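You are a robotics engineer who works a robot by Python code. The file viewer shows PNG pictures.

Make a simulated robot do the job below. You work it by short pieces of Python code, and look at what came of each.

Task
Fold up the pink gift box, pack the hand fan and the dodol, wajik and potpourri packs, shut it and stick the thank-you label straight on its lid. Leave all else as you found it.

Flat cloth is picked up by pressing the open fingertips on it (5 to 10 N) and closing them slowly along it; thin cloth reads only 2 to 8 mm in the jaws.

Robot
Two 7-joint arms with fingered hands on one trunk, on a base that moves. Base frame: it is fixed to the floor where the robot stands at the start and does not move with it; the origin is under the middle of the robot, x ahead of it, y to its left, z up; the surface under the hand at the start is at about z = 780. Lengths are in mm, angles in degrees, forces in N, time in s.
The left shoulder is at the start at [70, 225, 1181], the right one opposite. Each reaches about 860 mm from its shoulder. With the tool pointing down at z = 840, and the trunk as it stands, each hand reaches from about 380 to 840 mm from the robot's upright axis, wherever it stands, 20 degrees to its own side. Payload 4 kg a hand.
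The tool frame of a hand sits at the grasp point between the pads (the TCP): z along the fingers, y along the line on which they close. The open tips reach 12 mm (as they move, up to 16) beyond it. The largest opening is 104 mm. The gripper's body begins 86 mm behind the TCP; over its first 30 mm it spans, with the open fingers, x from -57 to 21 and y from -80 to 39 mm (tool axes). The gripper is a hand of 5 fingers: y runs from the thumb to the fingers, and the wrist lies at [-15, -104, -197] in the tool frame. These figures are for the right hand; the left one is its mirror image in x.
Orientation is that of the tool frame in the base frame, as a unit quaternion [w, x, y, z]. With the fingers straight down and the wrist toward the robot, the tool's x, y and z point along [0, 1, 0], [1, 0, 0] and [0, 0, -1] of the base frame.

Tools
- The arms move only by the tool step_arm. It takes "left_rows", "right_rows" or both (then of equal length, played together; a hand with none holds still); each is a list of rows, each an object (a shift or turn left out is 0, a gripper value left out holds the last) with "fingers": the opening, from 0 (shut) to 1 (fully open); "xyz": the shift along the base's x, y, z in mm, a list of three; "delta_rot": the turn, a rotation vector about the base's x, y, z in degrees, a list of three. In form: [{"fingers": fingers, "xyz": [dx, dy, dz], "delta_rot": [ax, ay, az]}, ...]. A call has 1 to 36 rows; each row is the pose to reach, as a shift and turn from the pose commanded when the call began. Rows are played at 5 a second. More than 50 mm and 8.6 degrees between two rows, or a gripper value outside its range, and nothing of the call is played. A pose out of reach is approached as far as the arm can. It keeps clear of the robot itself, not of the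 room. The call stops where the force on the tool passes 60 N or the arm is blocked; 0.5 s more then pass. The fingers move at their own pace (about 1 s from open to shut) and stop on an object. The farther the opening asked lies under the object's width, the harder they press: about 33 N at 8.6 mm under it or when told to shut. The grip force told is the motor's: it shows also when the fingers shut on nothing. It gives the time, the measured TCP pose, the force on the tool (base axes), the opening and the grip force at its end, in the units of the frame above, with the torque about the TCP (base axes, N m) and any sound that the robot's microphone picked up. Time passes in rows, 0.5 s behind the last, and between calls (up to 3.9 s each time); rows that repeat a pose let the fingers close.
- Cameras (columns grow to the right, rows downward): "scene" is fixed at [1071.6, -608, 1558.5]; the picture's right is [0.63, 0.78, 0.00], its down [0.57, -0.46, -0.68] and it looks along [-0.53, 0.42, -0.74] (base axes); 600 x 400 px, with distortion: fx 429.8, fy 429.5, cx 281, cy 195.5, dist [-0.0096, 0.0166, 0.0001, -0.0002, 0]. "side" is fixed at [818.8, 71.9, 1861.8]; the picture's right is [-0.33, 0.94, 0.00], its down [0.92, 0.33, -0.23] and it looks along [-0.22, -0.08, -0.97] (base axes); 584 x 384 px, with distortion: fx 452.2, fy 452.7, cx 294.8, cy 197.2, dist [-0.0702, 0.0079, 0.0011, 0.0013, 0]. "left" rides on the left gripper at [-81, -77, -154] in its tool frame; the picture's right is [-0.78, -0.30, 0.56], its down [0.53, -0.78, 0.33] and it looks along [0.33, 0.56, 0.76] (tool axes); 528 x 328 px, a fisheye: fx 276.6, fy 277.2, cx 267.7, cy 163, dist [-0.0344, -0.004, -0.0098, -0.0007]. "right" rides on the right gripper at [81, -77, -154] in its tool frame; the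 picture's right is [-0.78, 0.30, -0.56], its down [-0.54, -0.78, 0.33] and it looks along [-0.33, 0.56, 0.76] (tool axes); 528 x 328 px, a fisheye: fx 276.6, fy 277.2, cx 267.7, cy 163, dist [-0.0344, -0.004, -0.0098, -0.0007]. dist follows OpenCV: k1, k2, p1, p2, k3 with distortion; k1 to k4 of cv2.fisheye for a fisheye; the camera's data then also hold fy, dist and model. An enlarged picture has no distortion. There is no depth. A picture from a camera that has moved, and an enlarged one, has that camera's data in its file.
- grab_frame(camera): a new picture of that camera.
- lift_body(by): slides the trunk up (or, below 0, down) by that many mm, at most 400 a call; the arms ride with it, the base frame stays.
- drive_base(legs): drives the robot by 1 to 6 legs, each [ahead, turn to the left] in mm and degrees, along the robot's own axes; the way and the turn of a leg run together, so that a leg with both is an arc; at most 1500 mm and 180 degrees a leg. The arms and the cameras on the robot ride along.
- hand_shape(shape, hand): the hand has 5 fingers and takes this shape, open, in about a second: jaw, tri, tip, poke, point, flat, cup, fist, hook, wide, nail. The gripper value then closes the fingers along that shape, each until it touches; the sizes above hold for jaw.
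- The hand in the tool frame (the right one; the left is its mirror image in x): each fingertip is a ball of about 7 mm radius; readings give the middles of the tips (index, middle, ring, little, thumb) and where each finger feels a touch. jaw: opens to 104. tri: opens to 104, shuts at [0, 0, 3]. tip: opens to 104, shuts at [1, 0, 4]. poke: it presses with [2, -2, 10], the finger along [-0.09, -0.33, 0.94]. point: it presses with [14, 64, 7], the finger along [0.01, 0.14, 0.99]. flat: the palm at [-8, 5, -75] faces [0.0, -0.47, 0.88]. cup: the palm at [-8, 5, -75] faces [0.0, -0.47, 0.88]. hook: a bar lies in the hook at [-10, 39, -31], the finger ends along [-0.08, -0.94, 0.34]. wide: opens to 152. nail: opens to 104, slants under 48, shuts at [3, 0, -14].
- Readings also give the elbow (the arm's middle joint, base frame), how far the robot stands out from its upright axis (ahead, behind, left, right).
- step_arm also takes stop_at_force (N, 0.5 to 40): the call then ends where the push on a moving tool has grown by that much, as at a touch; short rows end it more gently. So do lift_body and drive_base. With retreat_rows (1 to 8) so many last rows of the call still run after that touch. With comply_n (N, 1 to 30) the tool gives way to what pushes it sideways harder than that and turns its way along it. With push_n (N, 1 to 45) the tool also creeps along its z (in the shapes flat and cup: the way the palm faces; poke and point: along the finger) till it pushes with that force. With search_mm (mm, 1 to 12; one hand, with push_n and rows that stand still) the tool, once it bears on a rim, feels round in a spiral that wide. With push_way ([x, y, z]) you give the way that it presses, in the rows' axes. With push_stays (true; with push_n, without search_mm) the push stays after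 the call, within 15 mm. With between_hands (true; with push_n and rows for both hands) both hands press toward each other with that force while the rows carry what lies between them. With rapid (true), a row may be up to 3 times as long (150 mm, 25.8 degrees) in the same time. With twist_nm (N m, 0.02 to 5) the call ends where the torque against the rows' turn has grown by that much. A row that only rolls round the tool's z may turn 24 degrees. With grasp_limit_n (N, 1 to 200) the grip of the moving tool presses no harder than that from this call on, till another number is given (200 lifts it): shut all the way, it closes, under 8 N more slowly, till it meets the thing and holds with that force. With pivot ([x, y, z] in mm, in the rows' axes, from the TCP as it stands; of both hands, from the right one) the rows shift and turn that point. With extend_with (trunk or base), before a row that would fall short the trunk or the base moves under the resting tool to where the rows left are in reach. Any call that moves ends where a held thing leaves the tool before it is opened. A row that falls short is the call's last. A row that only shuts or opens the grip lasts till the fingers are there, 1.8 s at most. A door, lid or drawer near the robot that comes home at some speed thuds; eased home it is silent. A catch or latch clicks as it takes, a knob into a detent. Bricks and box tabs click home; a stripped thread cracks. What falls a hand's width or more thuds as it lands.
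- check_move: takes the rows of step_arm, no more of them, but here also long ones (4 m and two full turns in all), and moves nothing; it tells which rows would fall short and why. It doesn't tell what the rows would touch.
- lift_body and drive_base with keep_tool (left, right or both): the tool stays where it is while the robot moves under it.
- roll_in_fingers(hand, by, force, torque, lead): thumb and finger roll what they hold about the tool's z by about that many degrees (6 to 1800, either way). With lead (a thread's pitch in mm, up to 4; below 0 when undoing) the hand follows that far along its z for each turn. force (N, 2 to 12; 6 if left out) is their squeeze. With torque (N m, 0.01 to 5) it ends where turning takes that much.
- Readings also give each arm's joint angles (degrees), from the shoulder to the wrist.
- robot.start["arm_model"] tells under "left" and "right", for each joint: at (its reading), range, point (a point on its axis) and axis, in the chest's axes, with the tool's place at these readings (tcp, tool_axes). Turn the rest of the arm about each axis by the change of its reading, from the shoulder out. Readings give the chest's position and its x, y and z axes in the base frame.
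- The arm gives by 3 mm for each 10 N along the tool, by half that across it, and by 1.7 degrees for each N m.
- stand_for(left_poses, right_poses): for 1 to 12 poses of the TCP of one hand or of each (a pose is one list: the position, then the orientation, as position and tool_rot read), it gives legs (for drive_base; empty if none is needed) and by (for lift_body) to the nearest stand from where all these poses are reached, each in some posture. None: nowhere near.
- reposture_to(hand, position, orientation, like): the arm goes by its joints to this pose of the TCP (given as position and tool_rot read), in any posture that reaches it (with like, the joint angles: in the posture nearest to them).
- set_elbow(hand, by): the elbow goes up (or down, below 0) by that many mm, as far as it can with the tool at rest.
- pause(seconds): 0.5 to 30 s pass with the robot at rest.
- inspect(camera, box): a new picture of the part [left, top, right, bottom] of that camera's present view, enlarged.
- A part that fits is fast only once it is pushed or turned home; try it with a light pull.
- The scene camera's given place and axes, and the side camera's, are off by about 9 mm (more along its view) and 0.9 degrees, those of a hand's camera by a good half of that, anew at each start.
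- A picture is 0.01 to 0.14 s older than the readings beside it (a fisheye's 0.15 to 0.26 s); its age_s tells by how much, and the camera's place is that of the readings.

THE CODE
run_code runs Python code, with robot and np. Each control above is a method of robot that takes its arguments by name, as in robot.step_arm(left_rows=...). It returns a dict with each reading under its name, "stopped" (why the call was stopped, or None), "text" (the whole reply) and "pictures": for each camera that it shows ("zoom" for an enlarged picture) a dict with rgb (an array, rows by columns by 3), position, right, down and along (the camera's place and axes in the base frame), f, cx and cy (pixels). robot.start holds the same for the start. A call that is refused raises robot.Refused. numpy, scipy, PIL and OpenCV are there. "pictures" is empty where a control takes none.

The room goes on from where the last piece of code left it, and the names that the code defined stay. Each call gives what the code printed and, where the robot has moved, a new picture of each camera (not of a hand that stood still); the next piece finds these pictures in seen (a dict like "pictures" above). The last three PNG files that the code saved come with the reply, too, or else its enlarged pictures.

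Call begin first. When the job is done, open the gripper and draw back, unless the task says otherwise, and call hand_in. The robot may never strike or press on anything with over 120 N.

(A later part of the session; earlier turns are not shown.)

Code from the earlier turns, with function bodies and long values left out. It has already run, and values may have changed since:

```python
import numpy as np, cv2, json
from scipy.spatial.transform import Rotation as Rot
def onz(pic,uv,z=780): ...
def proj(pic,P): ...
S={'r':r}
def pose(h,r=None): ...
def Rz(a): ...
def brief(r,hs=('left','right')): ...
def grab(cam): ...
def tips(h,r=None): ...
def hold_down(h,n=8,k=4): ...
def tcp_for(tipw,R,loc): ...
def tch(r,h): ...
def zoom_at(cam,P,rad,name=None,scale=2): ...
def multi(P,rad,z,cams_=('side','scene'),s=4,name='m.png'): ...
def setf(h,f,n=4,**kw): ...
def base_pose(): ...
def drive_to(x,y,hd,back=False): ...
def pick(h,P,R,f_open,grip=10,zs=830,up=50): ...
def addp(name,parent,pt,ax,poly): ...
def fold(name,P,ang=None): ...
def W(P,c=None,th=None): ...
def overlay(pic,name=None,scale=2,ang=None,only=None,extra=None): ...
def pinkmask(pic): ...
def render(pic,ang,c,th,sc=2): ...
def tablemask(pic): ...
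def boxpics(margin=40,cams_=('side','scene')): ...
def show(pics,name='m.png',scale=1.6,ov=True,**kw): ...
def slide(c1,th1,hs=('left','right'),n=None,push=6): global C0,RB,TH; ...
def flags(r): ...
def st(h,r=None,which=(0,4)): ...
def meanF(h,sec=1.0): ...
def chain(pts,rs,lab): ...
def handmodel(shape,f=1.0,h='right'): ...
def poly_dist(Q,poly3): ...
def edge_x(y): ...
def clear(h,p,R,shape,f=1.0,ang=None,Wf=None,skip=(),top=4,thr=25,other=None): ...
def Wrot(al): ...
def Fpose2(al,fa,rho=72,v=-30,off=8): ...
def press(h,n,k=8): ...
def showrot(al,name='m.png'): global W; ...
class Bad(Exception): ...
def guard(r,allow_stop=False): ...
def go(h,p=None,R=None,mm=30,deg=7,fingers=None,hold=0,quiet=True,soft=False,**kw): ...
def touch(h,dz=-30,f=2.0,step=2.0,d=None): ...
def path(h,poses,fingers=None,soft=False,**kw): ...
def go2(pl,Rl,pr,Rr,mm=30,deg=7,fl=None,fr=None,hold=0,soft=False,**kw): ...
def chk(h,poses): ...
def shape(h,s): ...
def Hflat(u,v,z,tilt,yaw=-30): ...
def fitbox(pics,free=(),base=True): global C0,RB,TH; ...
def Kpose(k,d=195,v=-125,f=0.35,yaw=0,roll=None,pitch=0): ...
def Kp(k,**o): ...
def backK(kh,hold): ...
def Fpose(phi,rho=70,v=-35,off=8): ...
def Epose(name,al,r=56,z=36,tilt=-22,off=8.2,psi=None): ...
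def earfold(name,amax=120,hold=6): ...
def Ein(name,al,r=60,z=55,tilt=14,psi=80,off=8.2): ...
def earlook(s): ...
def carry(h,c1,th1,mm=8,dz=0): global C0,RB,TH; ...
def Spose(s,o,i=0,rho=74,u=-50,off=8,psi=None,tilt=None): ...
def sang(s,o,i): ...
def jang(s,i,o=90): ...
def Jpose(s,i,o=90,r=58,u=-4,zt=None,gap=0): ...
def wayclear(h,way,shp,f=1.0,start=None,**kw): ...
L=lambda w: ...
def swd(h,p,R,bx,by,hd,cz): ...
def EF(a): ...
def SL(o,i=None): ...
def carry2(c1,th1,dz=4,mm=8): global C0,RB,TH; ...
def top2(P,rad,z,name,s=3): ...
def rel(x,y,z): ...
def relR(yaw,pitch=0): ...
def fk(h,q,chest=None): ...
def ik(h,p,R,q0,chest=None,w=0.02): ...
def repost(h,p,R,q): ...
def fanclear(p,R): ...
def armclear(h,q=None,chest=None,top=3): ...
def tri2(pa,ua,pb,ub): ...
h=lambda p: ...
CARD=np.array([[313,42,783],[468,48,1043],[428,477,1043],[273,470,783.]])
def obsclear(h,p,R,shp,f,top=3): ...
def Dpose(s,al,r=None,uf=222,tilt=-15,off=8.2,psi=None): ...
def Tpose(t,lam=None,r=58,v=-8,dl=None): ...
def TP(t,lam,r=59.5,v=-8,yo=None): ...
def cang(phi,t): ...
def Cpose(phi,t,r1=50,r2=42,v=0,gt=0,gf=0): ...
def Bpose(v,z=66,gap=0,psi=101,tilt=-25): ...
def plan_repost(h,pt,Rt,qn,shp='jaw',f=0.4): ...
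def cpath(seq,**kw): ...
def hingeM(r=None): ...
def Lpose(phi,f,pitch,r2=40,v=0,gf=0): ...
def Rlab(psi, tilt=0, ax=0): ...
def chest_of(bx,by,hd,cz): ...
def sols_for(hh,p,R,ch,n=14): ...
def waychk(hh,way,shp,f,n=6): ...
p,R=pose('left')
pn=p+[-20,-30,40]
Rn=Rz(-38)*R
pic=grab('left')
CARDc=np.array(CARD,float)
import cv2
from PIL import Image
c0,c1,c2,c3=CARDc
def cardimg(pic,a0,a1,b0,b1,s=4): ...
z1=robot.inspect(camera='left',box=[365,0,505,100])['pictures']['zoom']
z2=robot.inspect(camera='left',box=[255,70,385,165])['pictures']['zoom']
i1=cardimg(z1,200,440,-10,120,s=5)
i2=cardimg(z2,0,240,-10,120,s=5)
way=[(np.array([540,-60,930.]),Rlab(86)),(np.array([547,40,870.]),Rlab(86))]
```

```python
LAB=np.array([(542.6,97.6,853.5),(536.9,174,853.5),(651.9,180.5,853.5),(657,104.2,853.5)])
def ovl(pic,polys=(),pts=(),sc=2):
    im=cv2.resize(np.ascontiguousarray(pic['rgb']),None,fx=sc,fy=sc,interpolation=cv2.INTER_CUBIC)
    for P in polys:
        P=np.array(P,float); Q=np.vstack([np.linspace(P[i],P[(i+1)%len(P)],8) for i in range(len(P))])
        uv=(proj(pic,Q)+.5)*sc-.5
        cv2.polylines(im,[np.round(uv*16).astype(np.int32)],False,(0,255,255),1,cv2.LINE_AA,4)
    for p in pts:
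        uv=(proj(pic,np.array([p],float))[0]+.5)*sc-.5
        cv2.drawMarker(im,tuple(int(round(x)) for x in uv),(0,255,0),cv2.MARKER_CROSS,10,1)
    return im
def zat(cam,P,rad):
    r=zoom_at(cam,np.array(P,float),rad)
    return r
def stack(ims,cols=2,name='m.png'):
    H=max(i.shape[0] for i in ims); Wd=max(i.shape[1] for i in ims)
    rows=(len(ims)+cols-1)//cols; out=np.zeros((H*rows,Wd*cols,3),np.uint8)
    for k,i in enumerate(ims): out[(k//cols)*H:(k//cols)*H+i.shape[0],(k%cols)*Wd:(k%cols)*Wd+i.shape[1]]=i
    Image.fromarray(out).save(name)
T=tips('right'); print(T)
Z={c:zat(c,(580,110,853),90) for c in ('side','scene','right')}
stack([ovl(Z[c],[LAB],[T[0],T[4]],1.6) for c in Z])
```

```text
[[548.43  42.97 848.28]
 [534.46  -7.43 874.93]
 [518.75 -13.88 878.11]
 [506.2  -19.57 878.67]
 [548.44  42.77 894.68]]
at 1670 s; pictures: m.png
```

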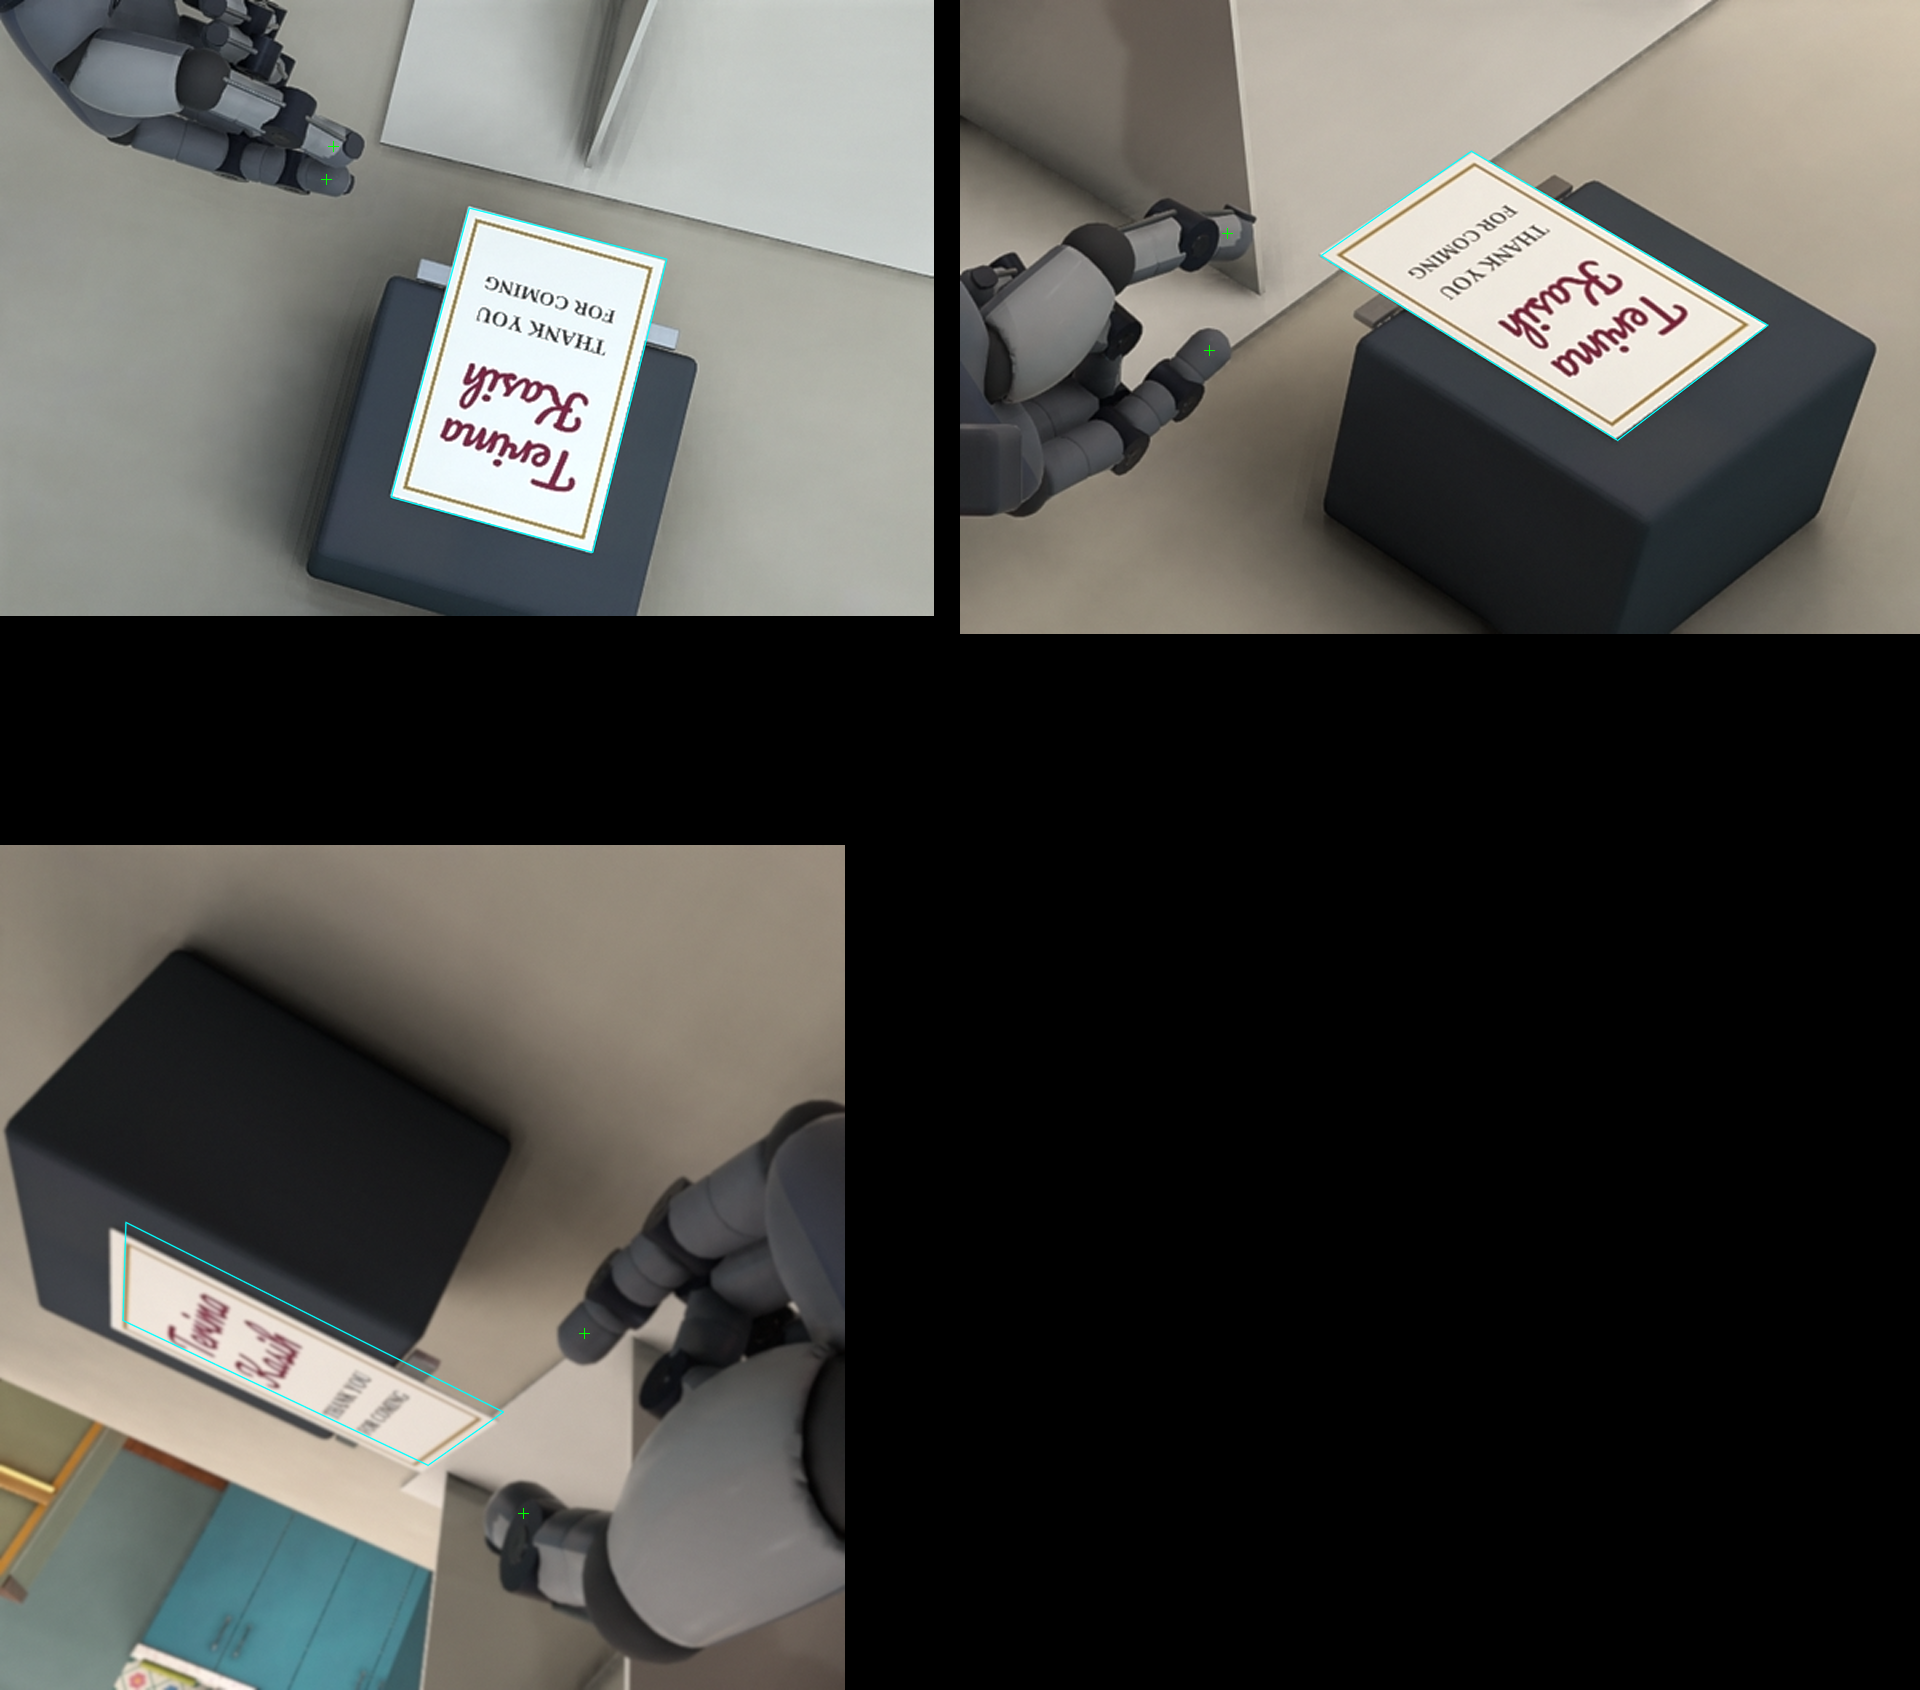

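```python
def px(x,y,ox,oy,sc=1.6): return ((x-ox+.5)/sc-.5,(y-oy+.5)/sc-.5)
obs={'side':[px(469,207,0,0),px(667,259,0,0),px(593,552,0,0),px(391,496,0,0)],
     'scene':[px(1320,255,960,0),px(1472,152,960,0),px(1767,325,960,0),px(1617,440,960,0)],
     'right':[px(497,1420,0,845),px(421,1468,0,845),px(110,1326,0,845),px(110,1229,0,845)]}
for k in range(4):
    print(k,[np.round(np.array(tri2(Z[a],obs[a][k],Z[b],obs[b][k])[0] if isinstance(tri2(Z[a],obs[a][k],Z[b],obs[b][k]),tuple) else tri2(Z[a],obs[a][k],Z[b],obs[b][k])),1) for a,b in (('side','scene'),('side','right'),('scene','right'))])
for z in (851,853.5,856): print(z,onz(Z['right'],np.array(obs['right']),z).round(1).tolist())
go('right',np.array([549,78,855.]),Rlab(88),mm=10,hold=2)
brief(S['r'],('right',))
T=tips('right'); print(T)
Z={c:zat(c,(570,115,853),70) for c in ('side','scene','right')}
stack([ovl(Z[c],[LAB],[T[0],T[4]],1.6) for c in Z])
```

```text
0 [array([542.4,  97.6, 853.6]), array([543.3,  97.6, 856.7]), array([545.2,  93.4, 858.1])]
1 [array([536.9, 174.5, 852.9]), array([538.1, 174.2, 855.7]), array([539.7, 170.4, 856.7])]
2 [array([651.7, 180.8, 853.1]), array([653.2, 180.3, 857.3]), array([653.9, 176. , 858. ])]
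3 [array([656.8, 104.2, 853.4]), array([658.1, 103.9, 857.5]), array([658.7, 100.6, 857.9])]
851 [[538.8, 111.6, 851.0], [534.8, 189.1, 851.0], [656.4, 201.3, 851.0], [661.7, 120.0, 851.0]]
853.5 [[540.8, 105.4, 853.5], [536.9, 180.9, 853.5], [655.4, 192.8, 853.5], [660.5, 113.6, 853.5]]
856 [[542.8, 99.2, 856.0], [539.1, 172.7, 856.0], [654.4, 184.3, 856.0], [659.4, 107.3, 856.0]]
t 1671.1 stopped=None
 right p=[547.0, 78.1, 853.2] q=[-0.706, 0.708, -0.012, 0.011] F=[-0.6, 0.0, 0.5] M=[0.0, 0.03, -0.03] w=33.7 gf=0.1
   j=[43.7, 28.8, -65.7, 74.5, -89.6, 34.8, -49.3] el=[368.7, -377.1, 1031.9]
  * left_mean force: [0.12, 0.19, -0.25]
  * right_mean force: [-0.32, 0.57, -0.31]
  * right joints allow a turn about the tool's z of: [60.0, -140.0]
[[547.5   82.02 830.89]
 [535.57  31.06 857.45]
 [520.14  23.97 860.59]
 [507.83  17.76 861.13]
 [547.45  81.76 877.29]]
at 1671 s; pictures: scene, right, side, m.png
```

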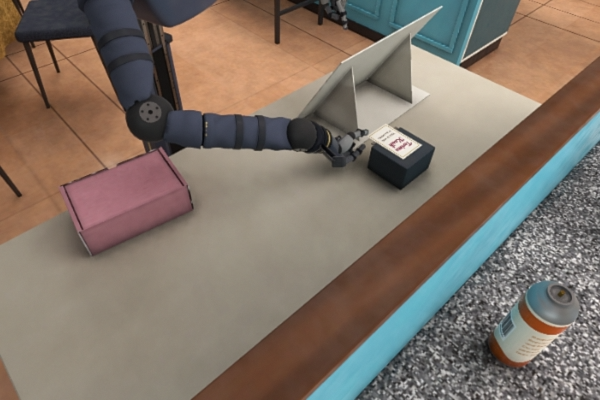

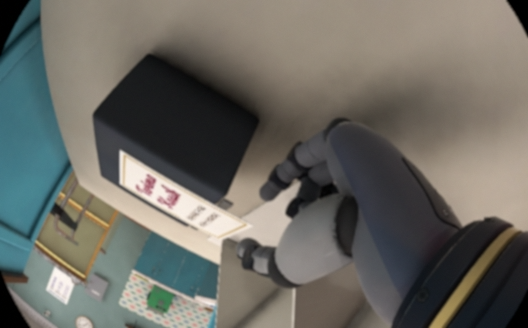

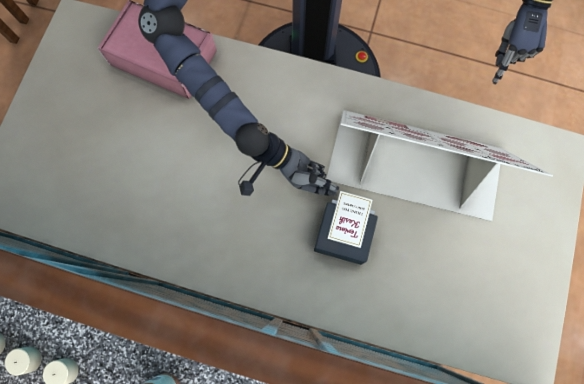

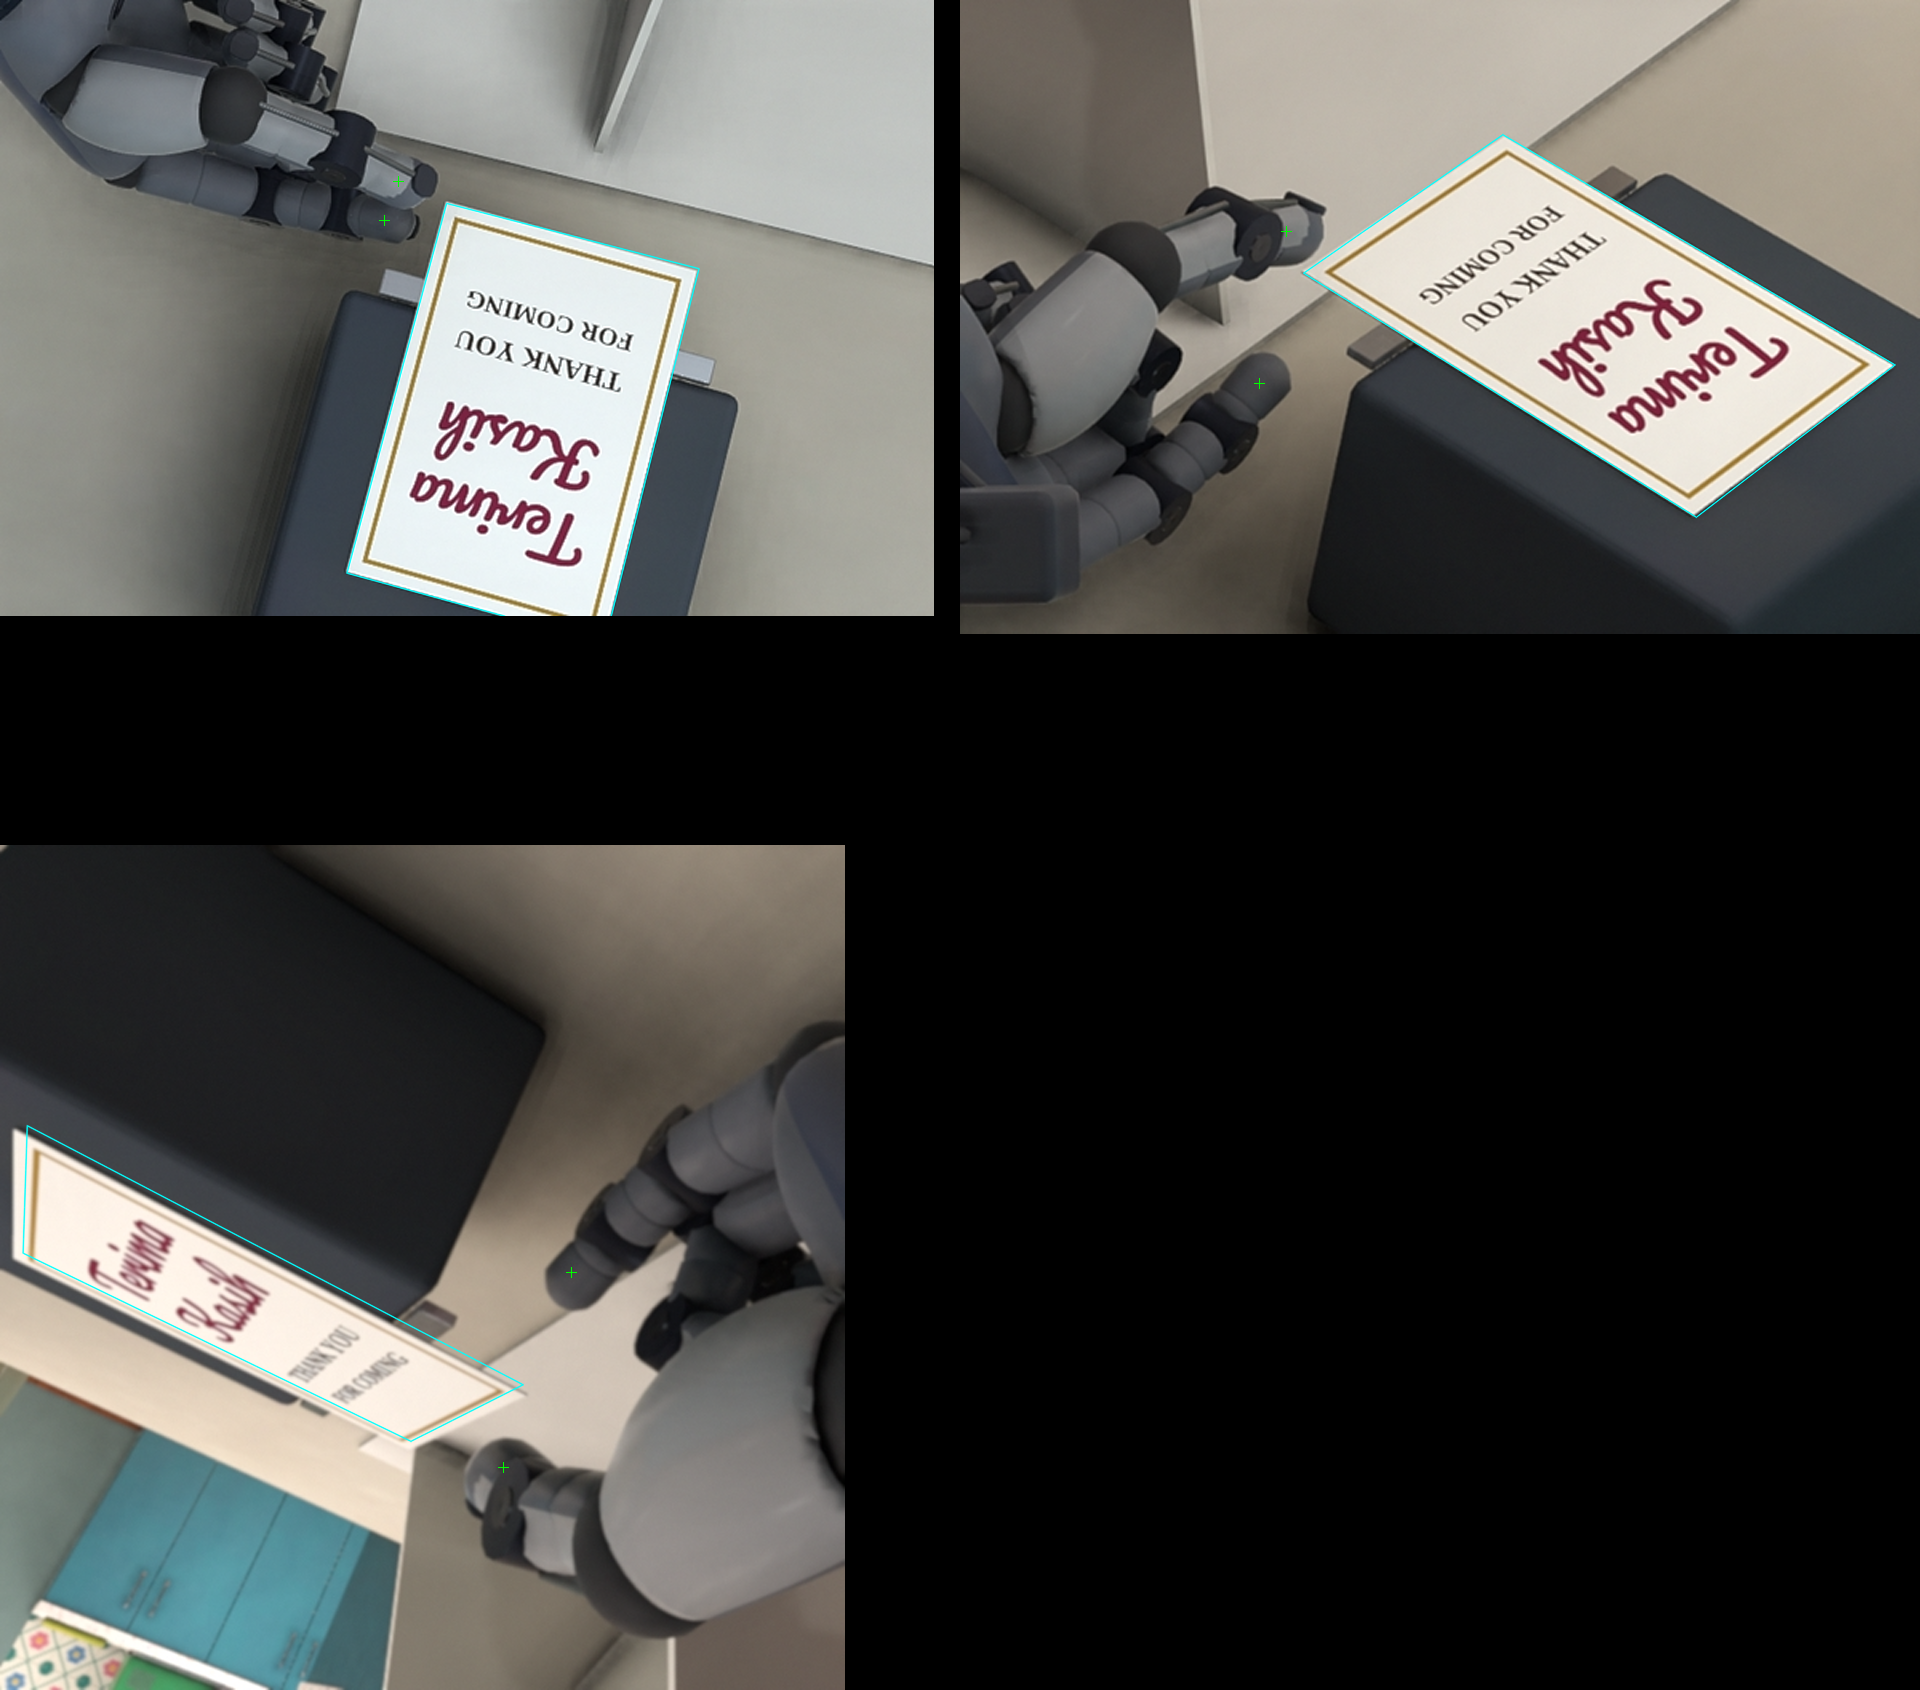

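```python
Rg=Rlab(78)
tipT=np.array([552.5,128,855.5])
pT=tcp_for(tipT,Rg,np.array([0.5,-0.9,4.]))
print(pT, obsclear('right',pT,Rg,'tip',0.25,top=4))
go('right',pT+[2.5,-46,0],Rg,mm=5,deg=3,fingers=0.25,hold=2)
r=go('right',pT,Rg,mm=5,stop_at_force=2.5,soft=True)
go('right',pT,Rg,hold=2) if not S['r']['stopped'] else None
brief(S['r'],('right',))
T=tips('right'); print(T)
Z={c:zat(c,(560,125,853),55) for c in ('side','scene','right')}
stack([ovl(Z[c],[LAB+[0,-1,2]],[T[0],T[4]],1.6) for c in Z])
```

```text
[551.18 124.19 854.6 ] [(11, 'disp', 'ixT'), (34, 'plate', 'ri0'), (52, 'sup0', 'li1'), (78, 'card', 'wrist0')]
t 1675.6 stopped=None
 right p=[549.8, 123.8, 854.6] q=[0.703, -0.703, 0.072, -0.077] F=[0.3, 0.9, -1.3] M=[-0.03, -0.04, -0.01] w=24.9 gf=0.0
   j=[44.4, 23.0, -68.4, 75.1, -114.6, 28.2, -19.7] el=[368.1, -342.1, 1023.4]
  * left_mean force: [-0.08, -0.24, 0.27]
  * right_mean force: [-0.1, -0.07, 0.0]
  * right joints allow a turn about the tool's z of: [70.0, -30.0]
[[550.82 127.89 834.1 ]
 [530.16  79.53 858.59]
 [513.68  75.29 861.58]
 [501.23  71.62 862.3 ]
 [550.48 126.71 875.4 ]]
at 1676 s; pictures: scene, right, side, m.png
```

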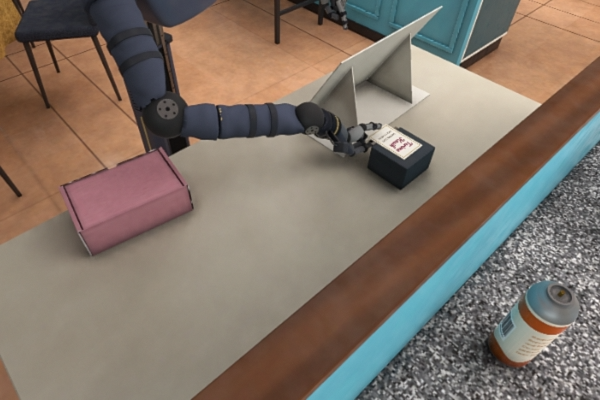

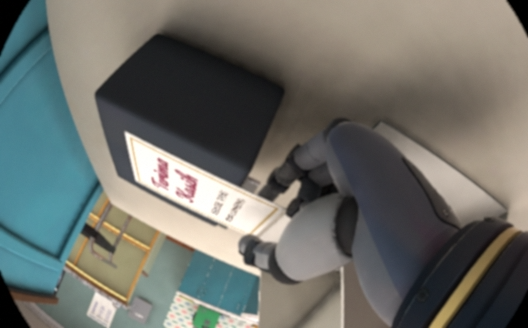

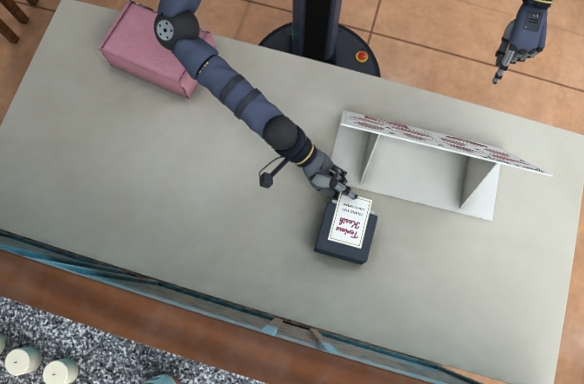

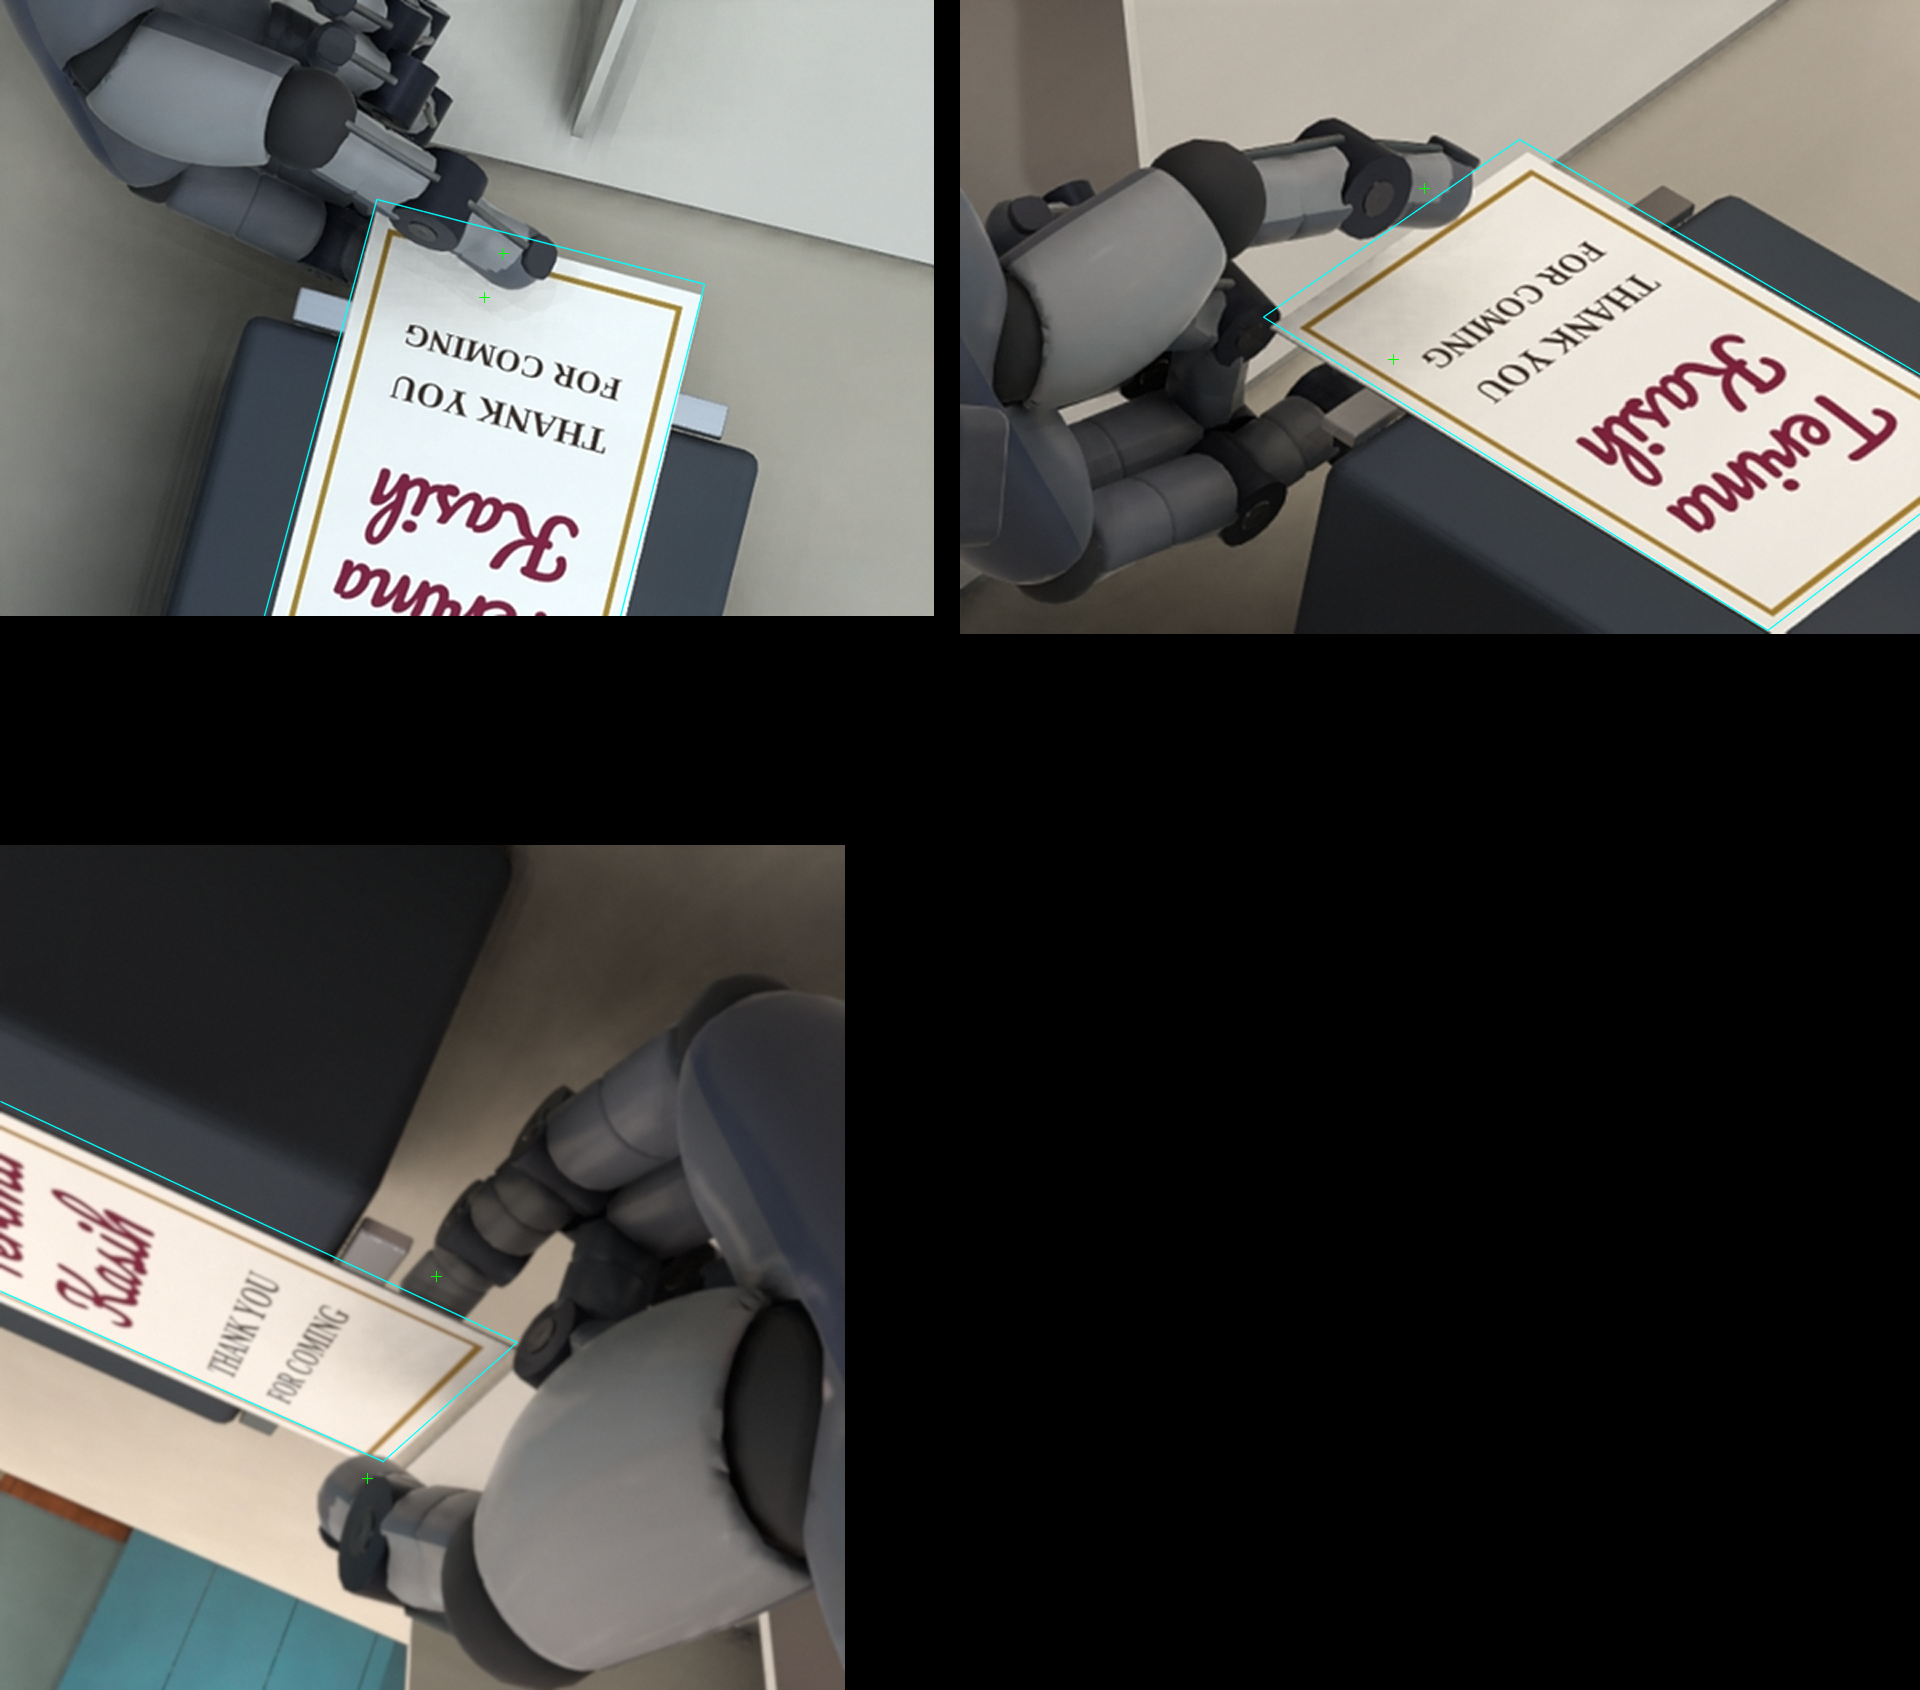

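```python
p,R=pose('right')
go('right',p+[2.2,0.5,0.8],Rg,mm=1.5,hold=1)
for f in (0.16,0.09):
    setf('right',f,n=2); print(np.round(tips('right')[[0,4]],1).tolist(), S['r']['right_grip_width'], S['r']['right_wrist_force'])
setf('right',0.0,n=6,grasp_limit_n=15)
brief(S['r'],('right',)); print(S['r']['right_fingertips'], tch(S['r'],'right'))
T=tips('right'); print(T)
Z={c:zat(c,(580,125,853),70) for c in ('side','scene','right')}
stack([ovl(Z[c],[LAB],[T[0],T[4]],1.6) for c in Z])
```

```text
[[555.4, 127.9, 840.3], [553.8, 127.1, 871.4]] 15.2 [0.6, -0.1, -0.6]
[[556.2, 128.0, 843.4], [554.5, 127.5, 868.5]] 9.8 [-0.1, -1.3, -0.9]
t 1680.7 stopped=None
 right p=[553.4, 124.0, 855.5] q=[0.703, -0.703, 0.072, -0.076] F=[0.2, -0.4, 0.2] M=[0.01, -0.01, -0.01] w=0.1 gf=14.8
   j=[44.7, 22.7, -68.5, 74.3, -113.9, 28.2, -20.4] el=[371.7, -342.3, 1023.3]
  * left_mean force: [0.33, 0.16, -0.02]
  * right_mean force: [-0.11, 0.01, -0.03]
  * right_touch: [[0.5, -0.6, 3.9], -, -, -, [0.9, -1.0, 3.1]]
  * right joints allow a turn about the tool's z of: [70.0, -30.0]
[[1.2, 4.1, 4.0], [-9.0, -3.9, -54.9], [-23.3, -6.7, -63.0], [-36.3, -7.0, -68.1], [-0.8, -5.0, 2.5]] [[0.5, -0.6, 3.9], None, None, None, [0.9, -1.0, 3.1]]
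[[555.43 127.66 851.41]
 [533.14  72.18 859.32]
 [517.46  67.24 862.03]
 [503.68  64.96 862.26]
 [553.11 126.61 860.5 ]]
at 1681 s; pictures: scene, right, side, m.png
```

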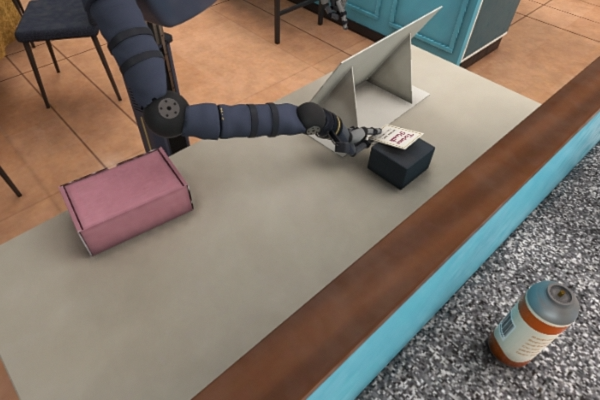

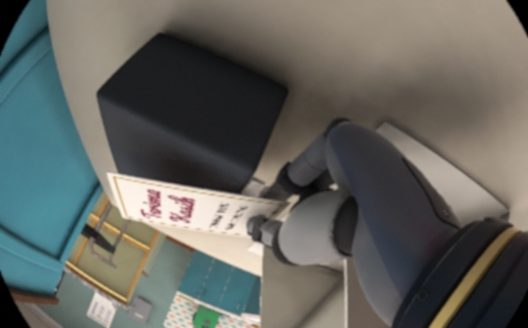

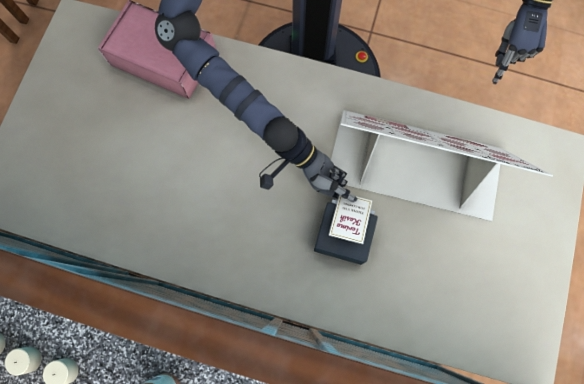

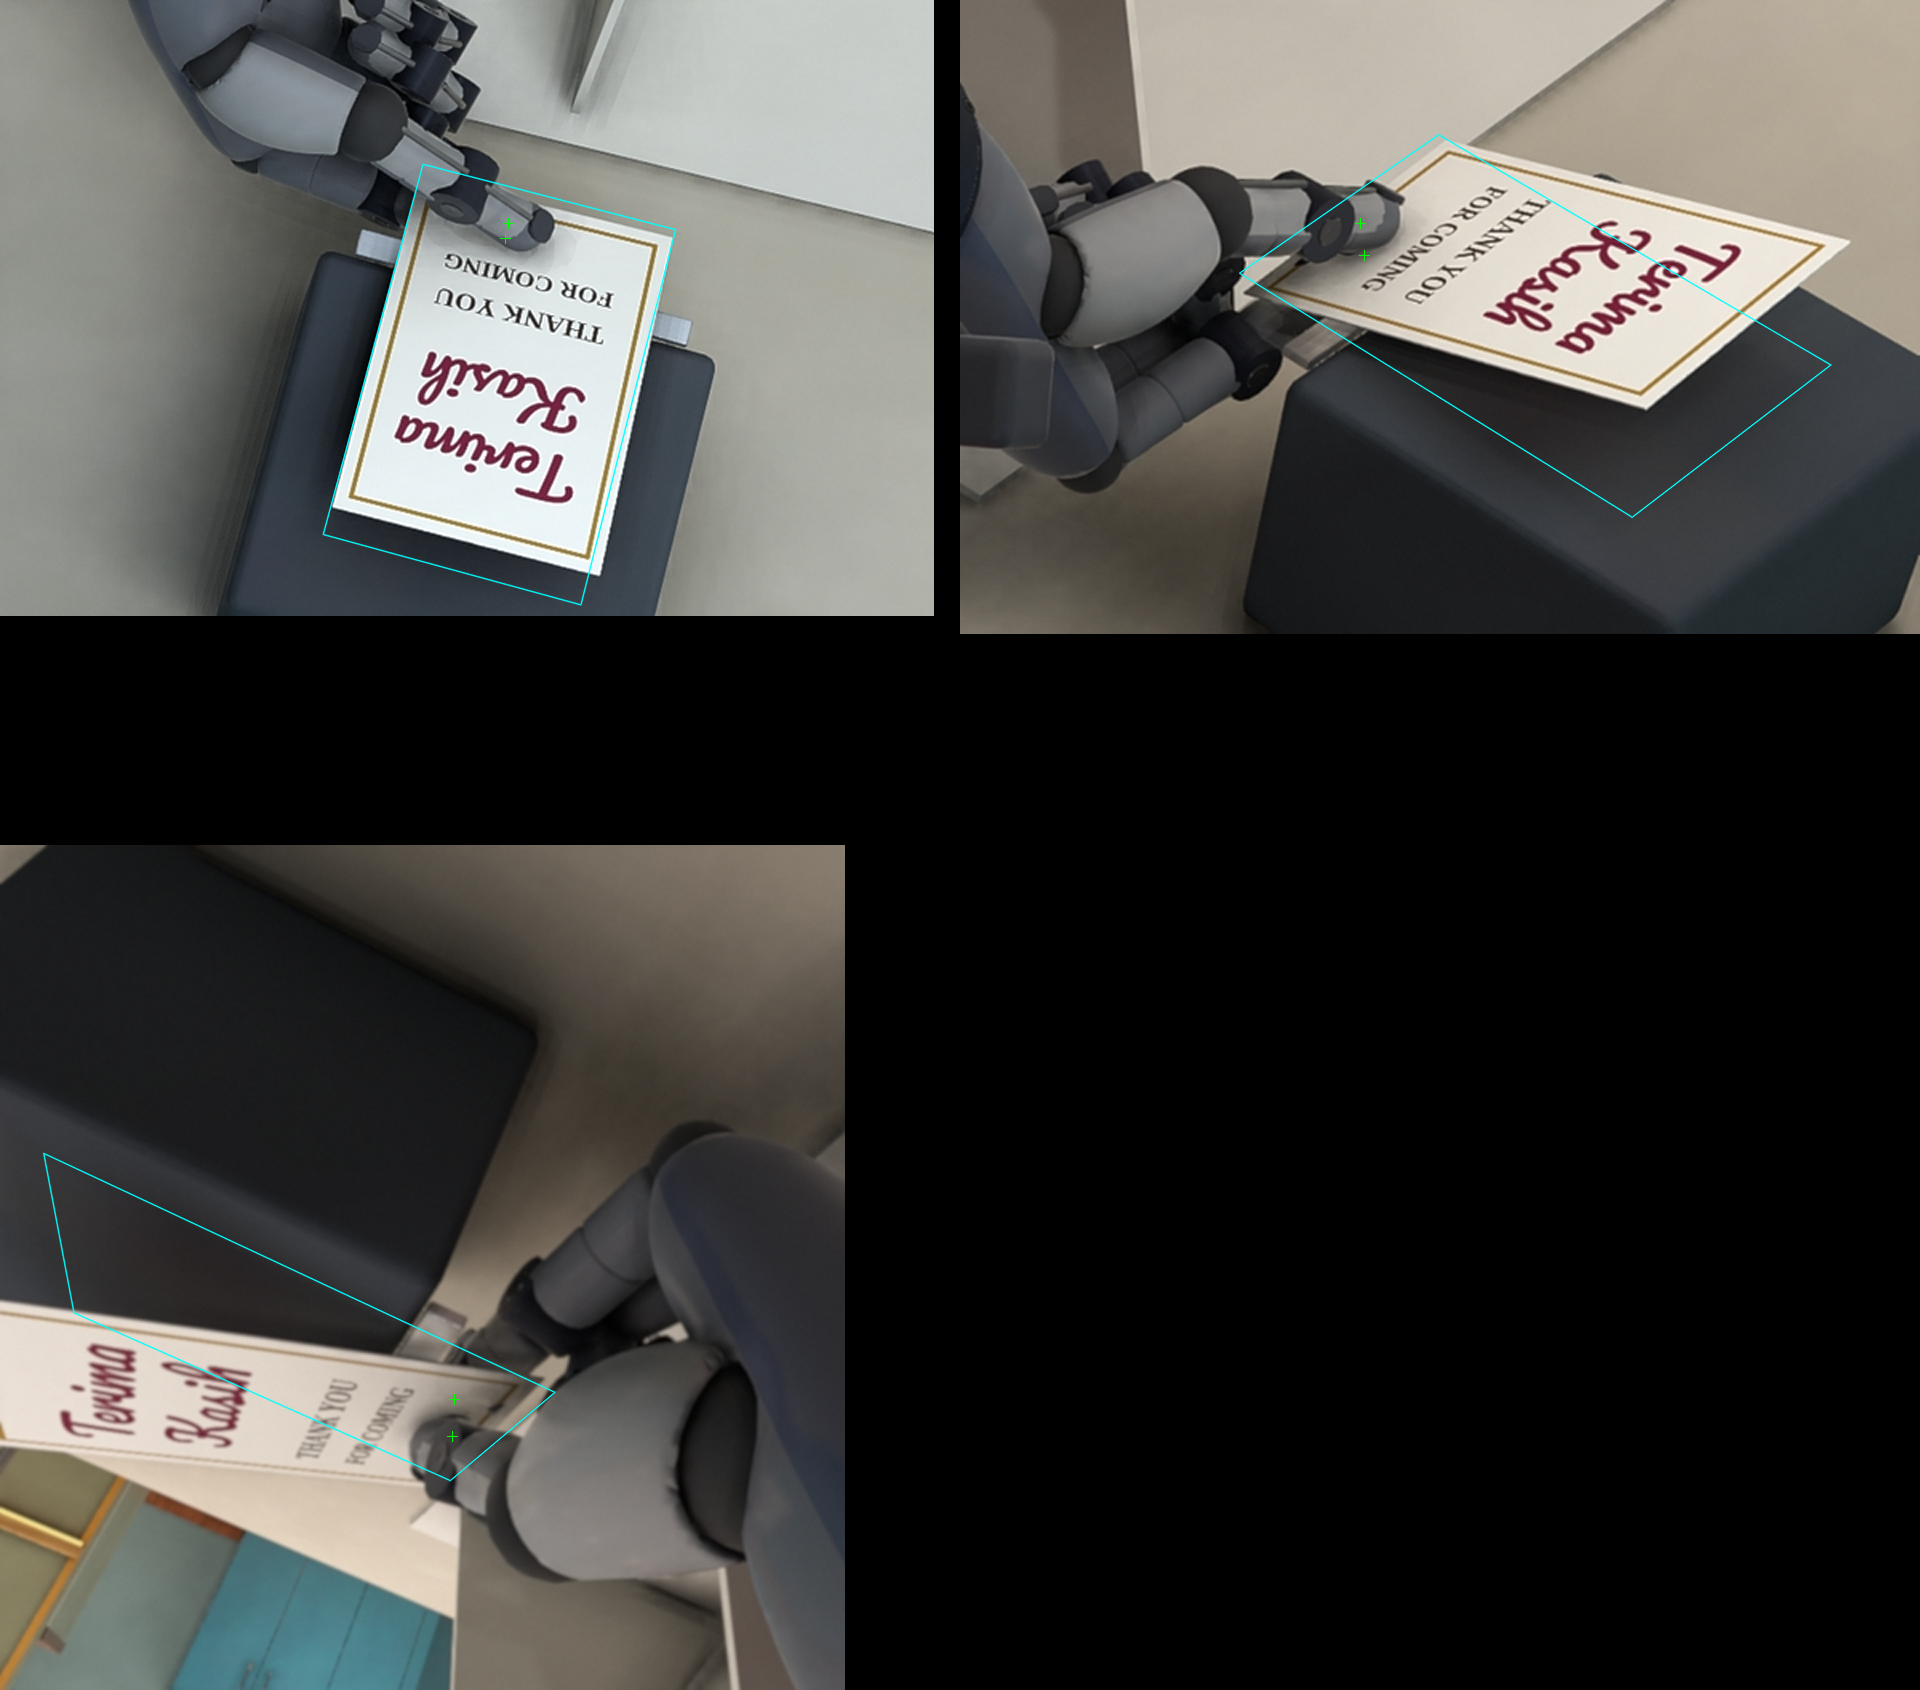

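```python
p,R=pose('right')
go('right',p+[-2,0,8],R,mm=2,stop_at_force=3)
print(S['r']['right_wrist_force'],S['r']['right_fingertips'][0],S['r']['right_fingertips'][4])
ax=Rz(3.3).apply([0,1,0])
go('right',p+[-2,0,28],Rot.from_rotvec(np.radians(20)*ax)*R,mm=3,deg=2.5,hold=3)
brief(S['r'],('right',)); print(S['r']['right_fingertips'], tch(S['r'],'right'))
T=tips('right'); print(T)
Z={c:zat(c,(600,130,885),85) for c in ('side','scene','right')}
stack([ovl(Z[c],[],[T[0],T[4]],1.6) for c in Z])
```

```text
[-0.5, -0.3, 0.5] [2.0, 2.5, 4.6] [0.4, -6.2, 3.3]
t 1684.7 stopped=None
 right p=[551.4, 124.2, 884.0] q=[-0.673, 0.712, -0.194, -0.048] F=[-0.6, -0.5, -0.2] M=[0.01, -0.01, -0.01] w=0.1 gf=15.0
   j=[50.0, 22.5, -65.7, 72.0, -92.8, 43.2, -20.6] el=[384.0, -331.6, 1048.7]
  * left_mean force: [-0.08, -0.32, -0.02]
  * right_mean force: [-0.15, -0.09, 0.13]
  * right_touch: [[1.7, -0.3, 3.3], -, -, -, [1.4, -1.5, 4.3]]
  * right joints allow a turn about the tool's z of: [70.0, -50.0]
[[2.8, 4.0, 3.8], [-8.7, -1.0, -59.2], [-24.7, -3.5, -66.0], [-36.8, -5.2, -71.8], [1.0, -4.2, 2.7]] [[1.7, -0.3, 3.3], None, None, None, [1.4, -1.5, 4.3]]
[[553.35 127.25 878.98]
 [532.32  68.21 893.1 ]
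 [517.14  65.   901.33]
 [505.47  61.93 907.43]
 [554.27 126.71 887.38]]
at 1685 s; pictures: scene, right, side, m.png
```

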